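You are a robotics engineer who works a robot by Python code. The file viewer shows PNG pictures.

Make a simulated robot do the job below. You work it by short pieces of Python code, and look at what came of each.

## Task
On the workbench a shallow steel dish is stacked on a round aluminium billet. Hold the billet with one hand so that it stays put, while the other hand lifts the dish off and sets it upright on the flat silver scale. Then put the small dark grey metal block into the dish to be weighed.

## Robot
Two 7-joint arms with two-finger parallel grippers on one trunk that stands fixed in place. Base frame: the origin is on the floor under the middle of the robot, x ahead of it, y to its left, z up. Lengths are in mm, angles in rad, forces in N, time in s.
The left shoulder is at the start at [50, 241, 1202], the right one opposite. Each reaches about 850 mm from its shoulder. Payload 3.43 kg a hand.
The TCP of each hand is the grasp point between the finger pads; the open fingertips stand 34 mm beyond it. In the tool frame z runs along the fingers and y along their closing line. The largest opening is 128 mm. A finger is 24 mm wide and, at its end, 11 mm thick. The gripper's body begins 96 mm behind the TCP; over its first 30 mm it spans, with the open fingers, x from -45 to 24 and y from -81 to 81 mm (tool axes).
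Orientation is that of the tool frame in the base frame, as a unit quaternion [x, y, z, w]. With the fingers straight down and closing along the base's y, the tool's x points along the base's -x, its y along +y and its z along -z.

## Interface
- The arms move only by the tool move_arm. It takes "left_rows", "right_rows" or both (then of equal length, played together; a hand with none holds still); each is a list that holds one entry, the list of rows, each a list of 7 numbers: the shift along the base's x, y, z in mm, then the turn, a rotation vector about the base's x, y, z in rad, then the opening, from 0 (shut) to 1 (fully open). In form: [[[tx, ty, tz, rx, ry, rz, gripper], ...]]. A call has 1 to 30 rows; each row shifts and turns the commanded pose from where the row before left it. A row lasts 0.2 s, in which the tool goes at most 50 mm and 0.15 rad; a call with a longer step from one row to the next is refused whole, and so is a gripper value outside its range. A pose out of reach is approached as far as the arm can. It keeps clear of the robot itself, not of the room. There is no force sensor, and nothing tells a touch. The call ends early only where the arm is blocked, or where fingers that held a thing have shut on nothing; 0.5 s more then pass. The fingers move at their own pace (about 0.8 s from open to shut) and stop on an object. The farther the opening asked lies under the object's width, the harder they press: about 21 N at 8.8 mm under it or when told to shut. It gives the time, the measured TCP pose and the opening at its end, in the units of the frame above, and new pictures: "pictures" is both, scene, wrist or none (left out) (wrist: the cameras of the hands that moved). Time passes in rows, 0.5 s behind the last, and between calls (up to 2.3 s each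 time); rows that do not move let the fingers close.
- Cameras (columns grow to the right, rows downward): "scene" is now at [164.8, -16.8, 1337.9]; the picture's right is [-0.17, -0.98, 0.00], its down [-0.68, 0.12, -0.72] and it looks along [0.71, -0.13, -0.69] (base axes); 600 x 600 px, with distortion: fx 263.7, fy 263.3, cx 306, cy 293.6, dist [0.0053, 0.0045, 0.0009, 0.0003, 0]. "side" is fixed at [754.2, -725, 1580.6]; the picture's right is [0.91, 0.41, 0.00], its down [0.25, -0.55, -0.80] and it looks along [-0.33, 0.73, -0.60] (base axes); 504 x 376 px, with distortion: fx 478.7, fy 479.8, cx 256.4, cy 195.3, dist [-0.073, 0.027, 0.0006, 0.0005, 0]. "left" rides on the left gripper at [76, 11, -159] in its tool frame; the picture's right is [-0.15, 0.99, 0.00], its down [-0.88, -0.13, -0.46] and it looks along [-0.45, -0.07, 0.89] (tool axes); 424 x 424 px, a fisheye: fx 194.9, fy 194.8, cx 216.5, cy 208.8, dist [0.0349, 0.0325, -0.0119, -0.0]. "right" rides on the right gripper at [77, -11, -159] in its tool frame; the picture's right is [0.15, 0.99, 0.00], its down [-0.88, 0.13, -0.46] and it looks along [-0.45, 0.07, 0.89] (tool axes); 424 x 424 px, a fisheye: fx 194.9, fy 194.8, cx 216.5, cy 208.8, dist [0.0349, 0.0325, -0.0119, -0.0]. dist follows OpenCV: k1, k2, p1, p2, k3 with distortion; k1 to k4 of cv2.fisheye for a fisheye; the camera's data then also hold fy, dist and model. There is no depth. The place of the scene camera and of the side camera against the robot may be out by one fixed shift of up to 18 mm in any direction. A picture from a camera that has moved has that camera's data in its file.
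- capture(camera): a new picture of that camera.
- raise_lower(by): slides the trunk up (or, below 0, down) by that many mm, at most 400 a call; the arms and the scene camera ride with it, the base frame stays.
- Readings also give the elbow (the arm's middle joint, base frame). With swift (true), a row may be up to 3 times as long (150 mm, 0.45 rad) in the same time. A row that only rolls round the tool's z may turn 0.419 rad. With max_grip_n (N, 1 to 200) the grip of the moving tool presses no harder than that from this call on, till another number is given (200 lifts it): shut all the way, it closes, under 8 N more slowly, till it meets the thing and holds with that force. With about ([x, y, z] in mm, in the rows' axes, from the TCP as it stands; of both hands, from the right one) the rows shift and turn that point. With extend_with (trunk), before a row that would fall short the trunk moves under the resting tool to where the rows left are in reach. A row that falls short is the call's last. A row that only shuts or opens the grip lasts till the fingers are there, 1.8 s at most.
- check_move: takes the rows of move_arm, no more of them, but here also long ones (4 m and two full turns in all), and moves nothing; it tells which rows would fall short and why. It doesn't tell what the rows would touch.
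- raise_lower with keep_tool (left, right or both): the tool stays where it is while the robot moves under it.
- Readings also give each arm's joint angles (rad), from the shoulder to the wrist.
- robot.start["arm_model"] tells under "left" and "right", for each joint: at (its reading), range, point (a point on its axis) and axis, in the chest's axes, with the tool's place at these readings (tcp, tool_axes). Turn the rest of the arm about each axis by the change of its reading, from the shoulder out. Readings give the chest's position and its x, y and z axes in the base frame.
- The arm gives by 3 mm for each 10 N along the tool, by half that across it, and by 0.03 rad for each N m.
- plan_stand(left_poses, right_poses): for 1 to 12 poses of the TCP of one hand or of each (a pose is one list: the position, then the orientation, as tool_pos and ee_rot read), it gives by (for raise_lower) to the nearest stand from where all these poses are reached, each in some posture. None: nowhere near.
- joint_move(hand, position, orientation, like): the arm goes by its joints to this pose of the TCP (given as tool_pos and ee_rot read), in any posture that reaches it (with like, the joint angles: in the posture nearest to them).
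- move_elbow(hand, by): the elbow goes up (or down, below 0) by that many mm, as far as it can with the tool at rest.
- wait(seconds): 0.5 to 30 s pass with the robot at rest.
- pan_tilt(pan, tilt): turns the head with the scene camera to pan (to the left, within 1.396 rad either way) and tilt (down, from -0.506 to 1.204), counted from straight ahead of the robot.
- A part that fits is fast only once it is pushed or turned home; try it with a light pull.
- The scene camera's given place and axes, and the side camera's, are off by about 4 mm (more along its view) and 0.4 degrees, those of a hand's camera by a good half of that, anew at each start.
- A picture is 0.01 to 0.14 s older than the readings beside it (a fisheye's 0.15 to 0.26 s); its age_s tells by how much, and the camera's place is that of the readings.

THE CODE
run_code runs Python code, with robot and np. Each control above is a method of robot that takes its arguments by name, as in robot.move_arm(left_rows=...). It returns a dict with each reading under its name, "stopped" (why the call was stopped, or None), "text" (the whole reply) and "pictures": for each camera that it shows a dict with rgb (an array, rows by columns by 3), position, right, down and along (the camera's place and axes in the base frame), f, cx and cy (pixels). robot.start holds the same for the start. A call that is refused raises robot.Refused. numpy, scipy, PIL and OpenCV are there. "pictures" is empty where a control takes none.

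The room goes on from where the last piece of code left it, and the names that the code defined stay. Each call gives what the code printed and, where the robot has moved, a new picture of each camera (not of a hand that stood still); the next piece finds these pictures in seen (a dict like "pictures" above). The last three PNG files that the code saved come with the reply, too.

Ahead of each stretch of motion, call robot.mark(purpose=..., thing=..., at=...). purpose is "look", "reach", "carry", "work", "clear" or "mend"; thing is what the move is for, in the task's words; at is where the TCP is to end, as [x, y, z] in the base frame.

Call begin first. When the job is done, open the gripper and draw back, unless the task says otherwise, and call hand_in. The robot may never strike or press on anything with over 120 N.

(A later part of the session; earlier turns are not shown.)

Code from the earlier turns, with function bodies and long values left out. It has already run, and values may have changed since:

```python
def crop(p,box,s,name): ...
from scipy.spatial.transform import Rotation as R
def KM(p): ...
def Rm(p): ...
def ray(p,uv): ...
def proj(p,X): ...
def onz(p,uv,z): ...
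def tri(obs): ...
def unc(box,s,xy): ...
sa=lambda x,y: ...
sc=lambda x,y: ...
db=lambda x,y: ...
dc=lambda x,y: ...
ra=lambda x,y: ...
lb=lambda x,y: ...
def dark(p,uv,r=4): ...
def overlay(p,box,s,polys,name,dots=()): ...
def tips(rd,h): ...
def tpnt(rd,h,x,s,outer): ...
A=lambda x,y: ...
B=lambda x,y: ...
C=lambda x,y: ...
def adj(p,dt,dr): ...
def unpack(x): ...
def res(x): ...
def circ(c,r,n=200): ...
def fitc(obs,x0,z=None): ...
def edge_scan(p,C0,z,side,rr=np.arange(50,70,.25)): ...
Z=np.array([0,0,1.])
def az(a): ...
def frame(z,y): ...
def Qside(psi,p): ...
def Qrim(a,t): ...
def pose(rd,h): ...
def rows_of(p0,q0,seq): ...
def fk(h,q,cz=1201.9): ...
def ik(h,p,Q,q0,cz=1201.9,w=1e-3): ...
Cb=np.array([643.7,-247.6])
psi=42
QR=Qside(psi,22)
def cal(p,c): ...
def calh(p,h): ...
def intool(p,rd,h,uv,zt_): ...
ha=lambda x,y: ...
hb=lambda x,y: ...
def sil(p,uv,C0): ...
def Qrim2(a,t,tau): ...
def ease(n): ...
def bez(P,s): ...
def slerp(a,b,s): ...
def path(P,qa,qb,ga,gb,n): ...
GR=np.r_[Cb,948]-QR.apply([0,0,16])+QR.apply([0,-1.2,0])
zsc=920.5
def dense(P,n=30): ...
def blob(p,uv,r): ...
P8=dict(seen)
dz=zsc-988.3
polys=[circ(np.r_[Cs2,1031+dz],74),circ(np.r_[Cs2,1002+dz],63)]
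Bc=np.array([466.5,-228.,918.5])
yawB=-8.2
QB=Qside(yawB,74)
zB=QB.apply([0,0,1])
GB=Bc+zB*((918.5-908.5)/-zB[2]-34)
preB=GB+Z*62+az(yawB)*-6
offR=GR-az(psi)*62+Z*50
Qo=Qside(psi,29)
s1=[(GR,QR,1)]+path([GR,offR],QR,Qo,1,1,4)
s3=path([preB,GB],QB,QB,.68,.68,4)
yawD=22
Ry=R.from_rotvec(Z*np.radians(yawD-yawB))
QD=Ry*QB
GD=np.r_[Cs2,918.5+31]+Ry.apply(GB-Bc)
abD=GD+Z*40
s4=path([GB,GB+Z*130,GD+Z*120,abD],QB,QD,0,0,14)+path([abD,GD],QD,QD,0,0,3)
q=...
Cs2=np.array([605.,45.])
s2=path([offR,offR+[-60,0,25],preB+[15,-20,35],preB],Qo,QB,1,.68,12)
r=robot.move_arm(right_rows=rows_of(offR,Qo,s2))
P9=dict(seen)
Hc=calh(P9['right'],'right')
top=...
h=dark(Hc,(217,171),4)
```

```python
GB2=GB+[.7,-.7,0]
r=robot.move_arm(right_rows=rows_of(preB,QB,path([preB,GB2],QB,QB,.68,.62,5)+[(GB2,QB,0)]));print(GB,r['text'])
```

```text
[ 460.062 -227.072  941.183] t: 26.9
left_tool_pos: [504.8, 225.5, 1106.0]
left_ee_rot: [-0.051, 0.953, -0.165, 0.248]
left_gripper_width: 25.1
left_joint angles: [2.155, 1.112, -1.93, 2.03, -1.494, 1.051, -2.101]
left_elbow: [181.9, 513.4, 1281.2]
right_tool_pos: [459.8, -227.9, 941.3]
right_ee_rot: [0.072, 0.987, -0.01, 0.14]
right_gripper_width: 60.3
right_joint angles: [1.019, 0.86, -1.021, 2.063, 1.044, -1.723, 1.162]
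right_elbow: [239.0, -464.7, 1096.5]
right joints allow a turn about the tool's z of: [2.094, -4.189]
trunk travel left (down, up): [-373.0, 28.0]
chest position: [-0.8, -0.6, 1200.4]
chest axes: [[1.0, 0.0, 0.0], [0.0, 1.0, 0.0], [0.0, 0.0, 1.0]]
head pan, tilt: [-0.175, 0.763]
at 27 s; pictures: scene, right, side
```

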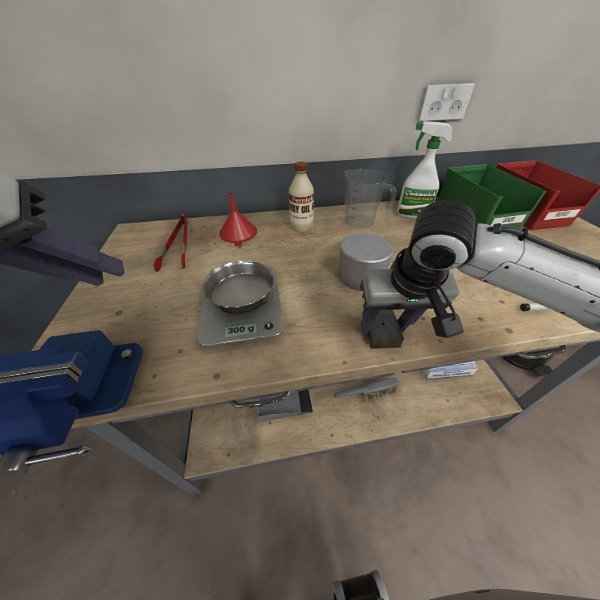

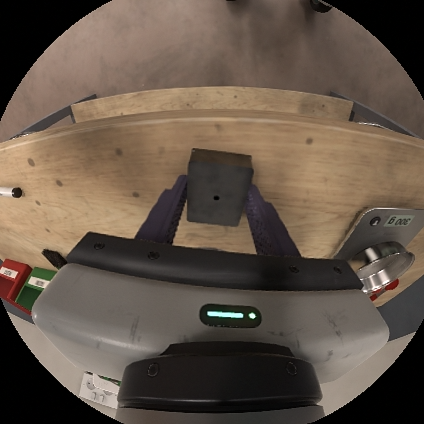

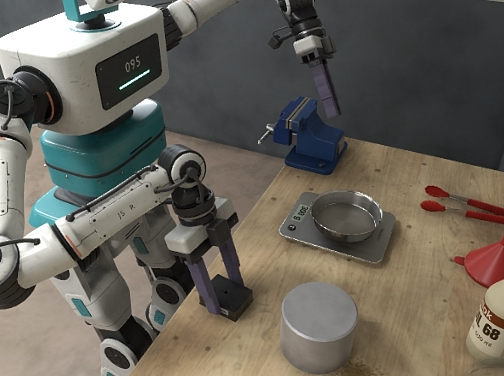

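```python
P10=dict(seen);r10=r
GD=np.r_[Cs2,918.5+31]+Ry.apply(GB-Bc);upB=GB2+[0,0,22]
robot.mark(purpose='carry',thing='small dark grey metal block',at=GD.round(1).tolist())
r=robot.move_arm(right_rows=rows_of(GB2,QB,path([GB2,upB],QB,QB,0,0,3)),pictures='wrist');print(r['right_tool_pos'],r['right_ee_rot'],r['right_gripper_width'],r['stopped'])
h0=dark(P10['right'],(216,198),5);h1=dark(r['pictures']['right'],(216,198),5);print(h0,h1)
assert r['stopped'] is None and r['right_gripper_width']>57 and np.linalg.norm(h1-h0)<.8
abD=GD+Z*42
seq=path([upB,upB+[0,10,105],GD+[-25,-45,115],abD],QB,QD,0,0,15)
for p,q,g in seq: print(p.round(),np.hypot(*(p-GD)[:2]).round(),(p[2]-39.5-962).round())
rows=rows_of(upB,QB,seq);c=robot.check_move(right_rows=rows)['text'];print(c);assert c.startswith('every')
r=robot.move_arm(right_rows=rows);print(abD,QD.as_quat(),r['text'])
```

```text
[461.0, -228.6, 963.2] [0.072, 0.988, -0.009, 0.139] 60.1 None
[215.96  197.636] [215.995 197.629]
[ 461. -227.  971.] 302.0 -30.0
[ 462. -223.  984.] 298.0 -18.0
[ 466. -215.  999.] 290.0 -2.0
[ 473. -201. 1015.] 274.0 14.0
[ 483. -180. 1031.] 251.0 29.0
[ 496. -153. 1043.] 221.0 42.0
[ 512. -122. 1052.] 186.0 51.0
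[ 529.  -89. 1057.] 149.0 56.0
[ 546.  -56. 1058.] 112.0 56.0
[ 562.  -26. 1054.] 78.0 52.0
[ 575.   -1. 1047.] 50.0 45.0
[ 585.   18. 1038.] 28.0 36.0
[ 593.   31. 1028.] 13.0 27.0
[ 597.   39. 1020.] 4.0 18.0
[ 599.   43. 1014.] 0.0 13.0
every row is in reach
[ 598.969   42.563 1014.183] [-0.189  0.972  0.027  0.137] t: 31.2
left_tool_pos: [505.5, 225.3, 1105.7]
left_ee_rot: [-0.051, 0.953, -0.165, 0.248]
left_gripper_width: 25.1
left_joint angles: [2.157, 1.112, -1.929, 2.028, -1.492, 1.052, -2.103]
left_elbow: [181.9, 513.4, 1281.2]
right_tool_pos: [598.8, 41.4, 1013.2]
right_ee_rot: [-0.189, 0.972, 0.027, 0.137]
right_gripper_width: 60.1
right_joint angles: [1.485, -0.016, -1.262, 1.012, 1.171, -1.552, 0.588]
right_elbow: [359.9, -215.4, 1177.2]
right joints allow a turn about the tool's z of: [2.618, -3.491]
trunk travel left (down, up): [-373.0, 28.0]
chest position: [1.3, 0.1, 1201.3]
chest axes: [[1.0, 0.0, -0.0009], [0.0, 1.0, -0.0001], [0.0009, 0.0001, 1.0]]
head pan, tilt: [-0.175, 0.763]
at 31 s; pictures: scene, right, side
```

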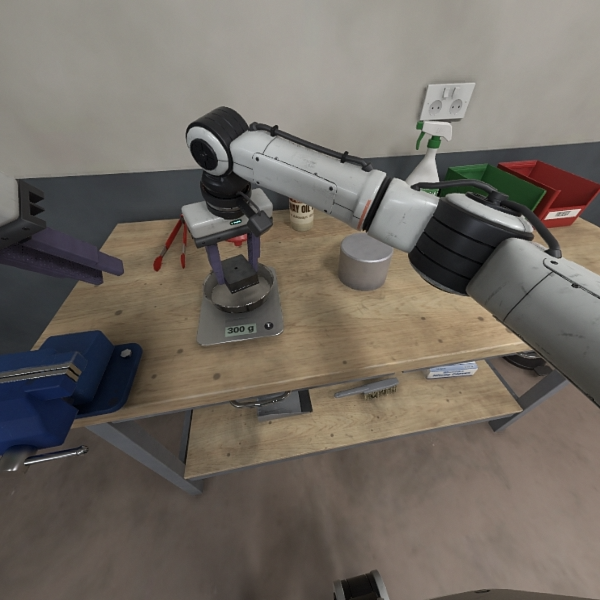

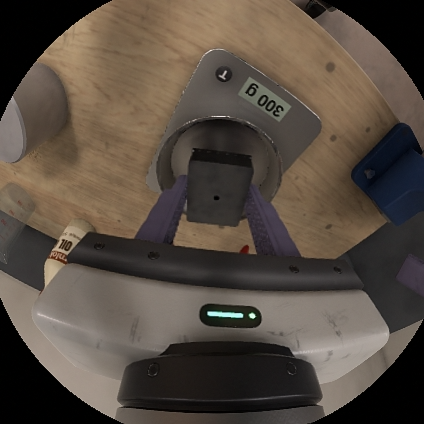

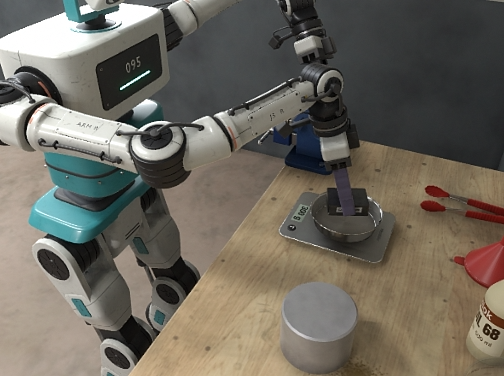

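```python
P11=dict(seen);r11=r
GD2=GD+[0,.7,-1]
r=robot.move_arm(right_rows=rows_of(abD,QD,[(abD+(GD2-abD)*s,QD,0) for s in(.18,.45,.7,.86,.95,1)]),pictures='wrist');print(GD2,r['text'])
print(dark(P11['right'],(216,198),5),dark(r['pictures']['right'],(216,198),5))
```

```text
[598.969  43.263 971.183] t: 32.6
left_tool_pos: [505.1, 225.1, 1105.9]
left_ee_rot: [-0.051, 0.953, -0.165, 0.248]
left_gripper_width: 25.1
left_joint angles: [2.157, 1.112, -1.929, 2.028, -1.492, 1.052, -2.103]
left_elbow: [181.9, 513.4, 1281.2]
right_tool_pos: [600.0, 42.9, 973.8]
right_ee_rot: [-0.188, 0.972, 0.026, 0.139]
right_gripper_width: 60.1
right_joint angles: [1.419, -0.012, -1.286, 1.014, 1.127, -1.494, 0.593]
right_elbow: [356.0, -216.9, 1159.4]
right joints allow a turn about the tool's z of: [2.618, -3.491]
trunk travel left (down, up): [-373.0, 28.0]
chest position: [0.8, -0.1, 1201.5]
chest axes: [[1.0, 0.0, -0.0004], [0.0, 1.0, 0.0001], [0.0004, -0.0001, 1.0]]
head pan, tilt: [-0.175, 0.763]
[215.972 197.652] [216.011 197.622]
at 33 s; pictures: scene, right, side
```

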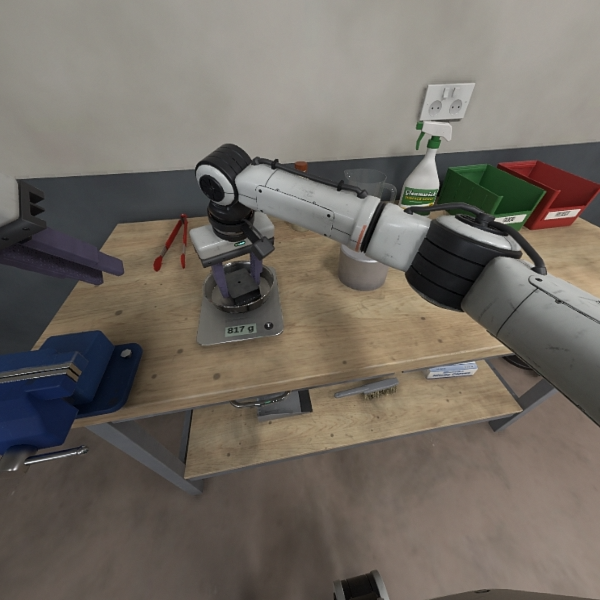

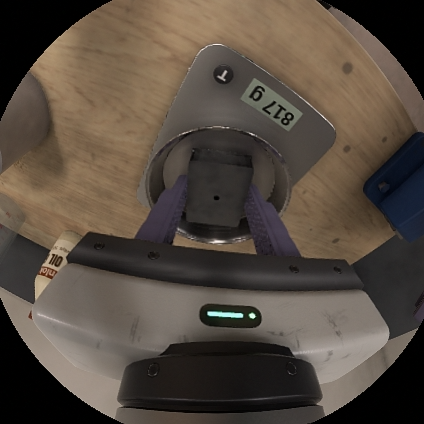

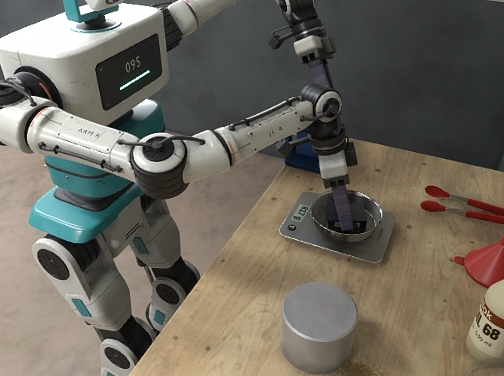

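```python
outR=np.array([525.,-40,1105])
seq=[(GD2,QD,.62)]+path([GD2,GD2+[-8,-3,115],outR],QD,QD,.62,.62,8)
rows=rows_of(GD2,QD,seq);c=robot.check_move(right_rows=rows)['text'];print(c);assert c.startswith('every')
robot.mark(purpose='clear',thing='small dark grey metal block',at=outR.tolist())
r=robot.move_arm(right_rows=rows,pictures='both');print(r['text'])
pf=r['pictures']
polys=[circ(np.r_[Cs2,1030+dz],74),circ(np.r_[Cb,988.3],59.5)]
overlay(cal(robot.capture(camera='side')['pictures']['side'],'side'),(250,170,420,376),5,polys,'a.png')
overlay(cal(pf['scene'],'scene'),(180,225,410,355),5,polys,'b.png')
```

```text
every row is in reach
t: 35.4
left_tool_pos: [504.8, 225.3, 1106.0]
left_ee_rot: [-0.051, 0.953, -0.165, 0.248]
left_gripper_width: 25.1
left_joint angles: [2.157, 1.112, -1.929, 2.028, -1.494, 1.051, -2.103]
left_elbow: [181.9, 513.4, 1281.2]
right_tool_pos: [525.0, -41.7, 1104.4]
right_ee_rot: [-0.188, 0.972, 0.026, 0.139]
right_gripper_width: 79.2
right_joint angles: [1.599, 0.316, -1.19, 1.532, 1.368, -1.765, 0.78]
right_elbow: [350.5, -321.3, 1218.1]
right joints allow a turn about the tool's z of: [2.269, -3.665]
trunk travel left (down, up): [-373.0, 28.0]
chest position: [0.4, 0.6, 1202.3]
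chest axes: [[1.0, 0.0, -0.0001], [0.0, 1.0, -0.0001], [0.0001, 0.0001, 1.0]]
head pan, tilt: [-0.175, 0.763]
at 35 s; pictures: scene, right, side, a.png, b.png
```

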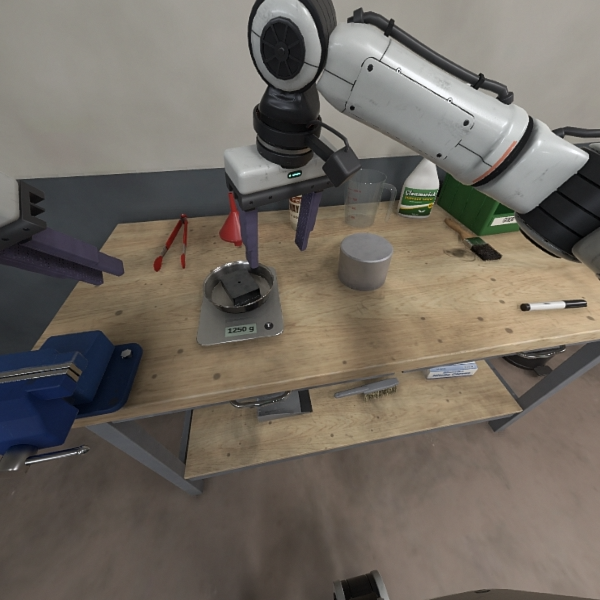

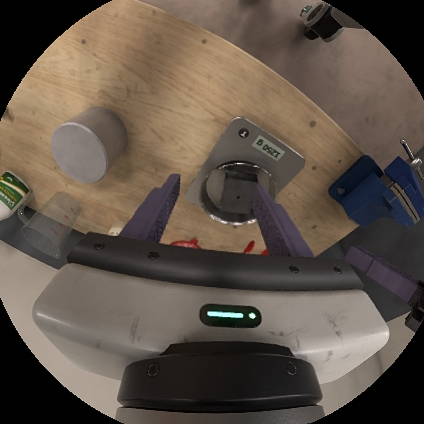

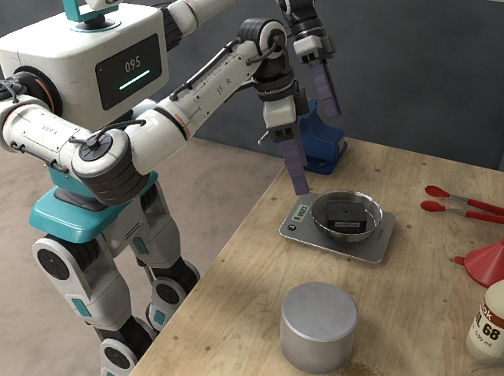

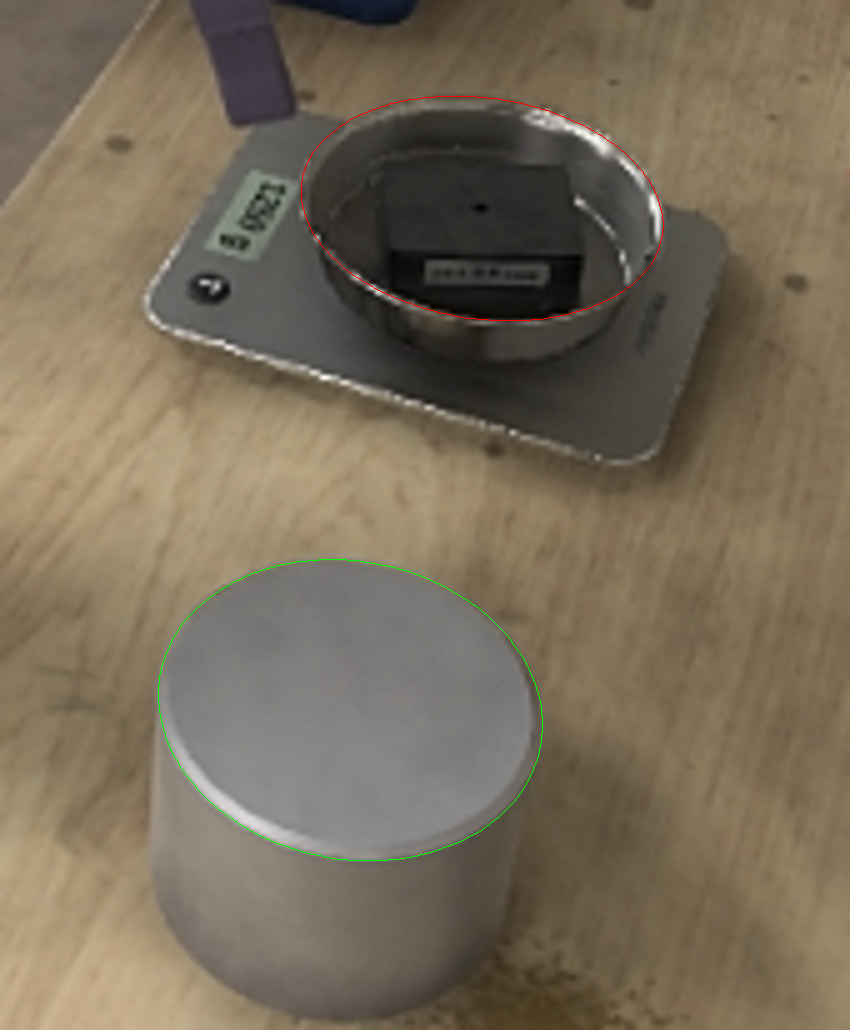

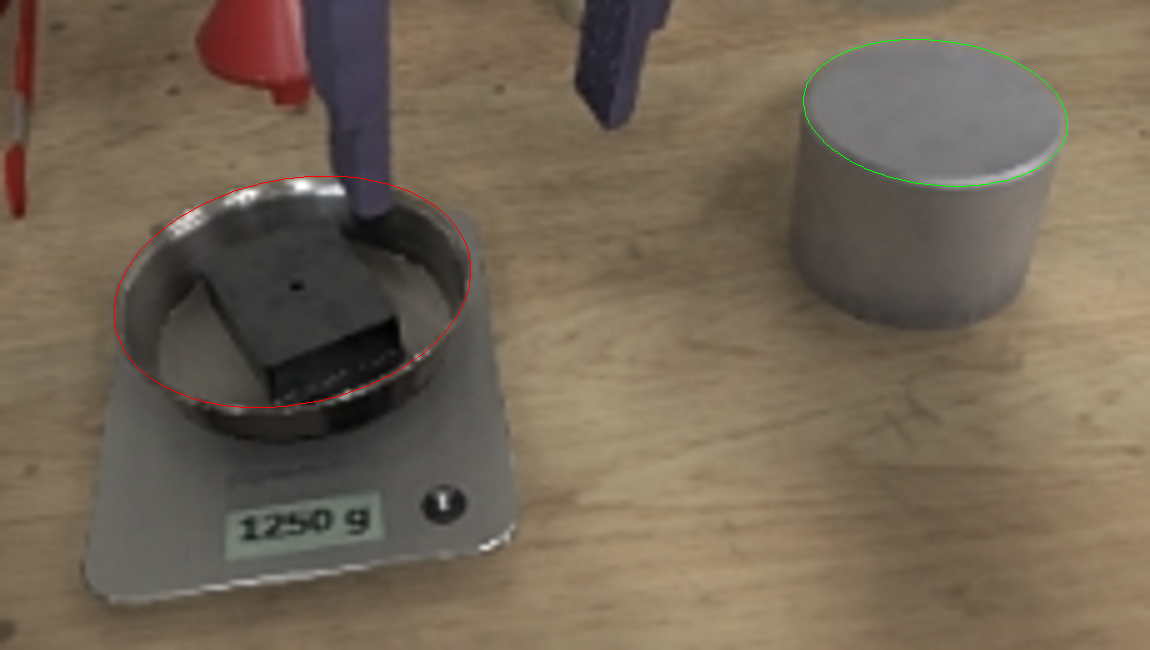

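Request:
hand_in()

```text
Handed in.
```

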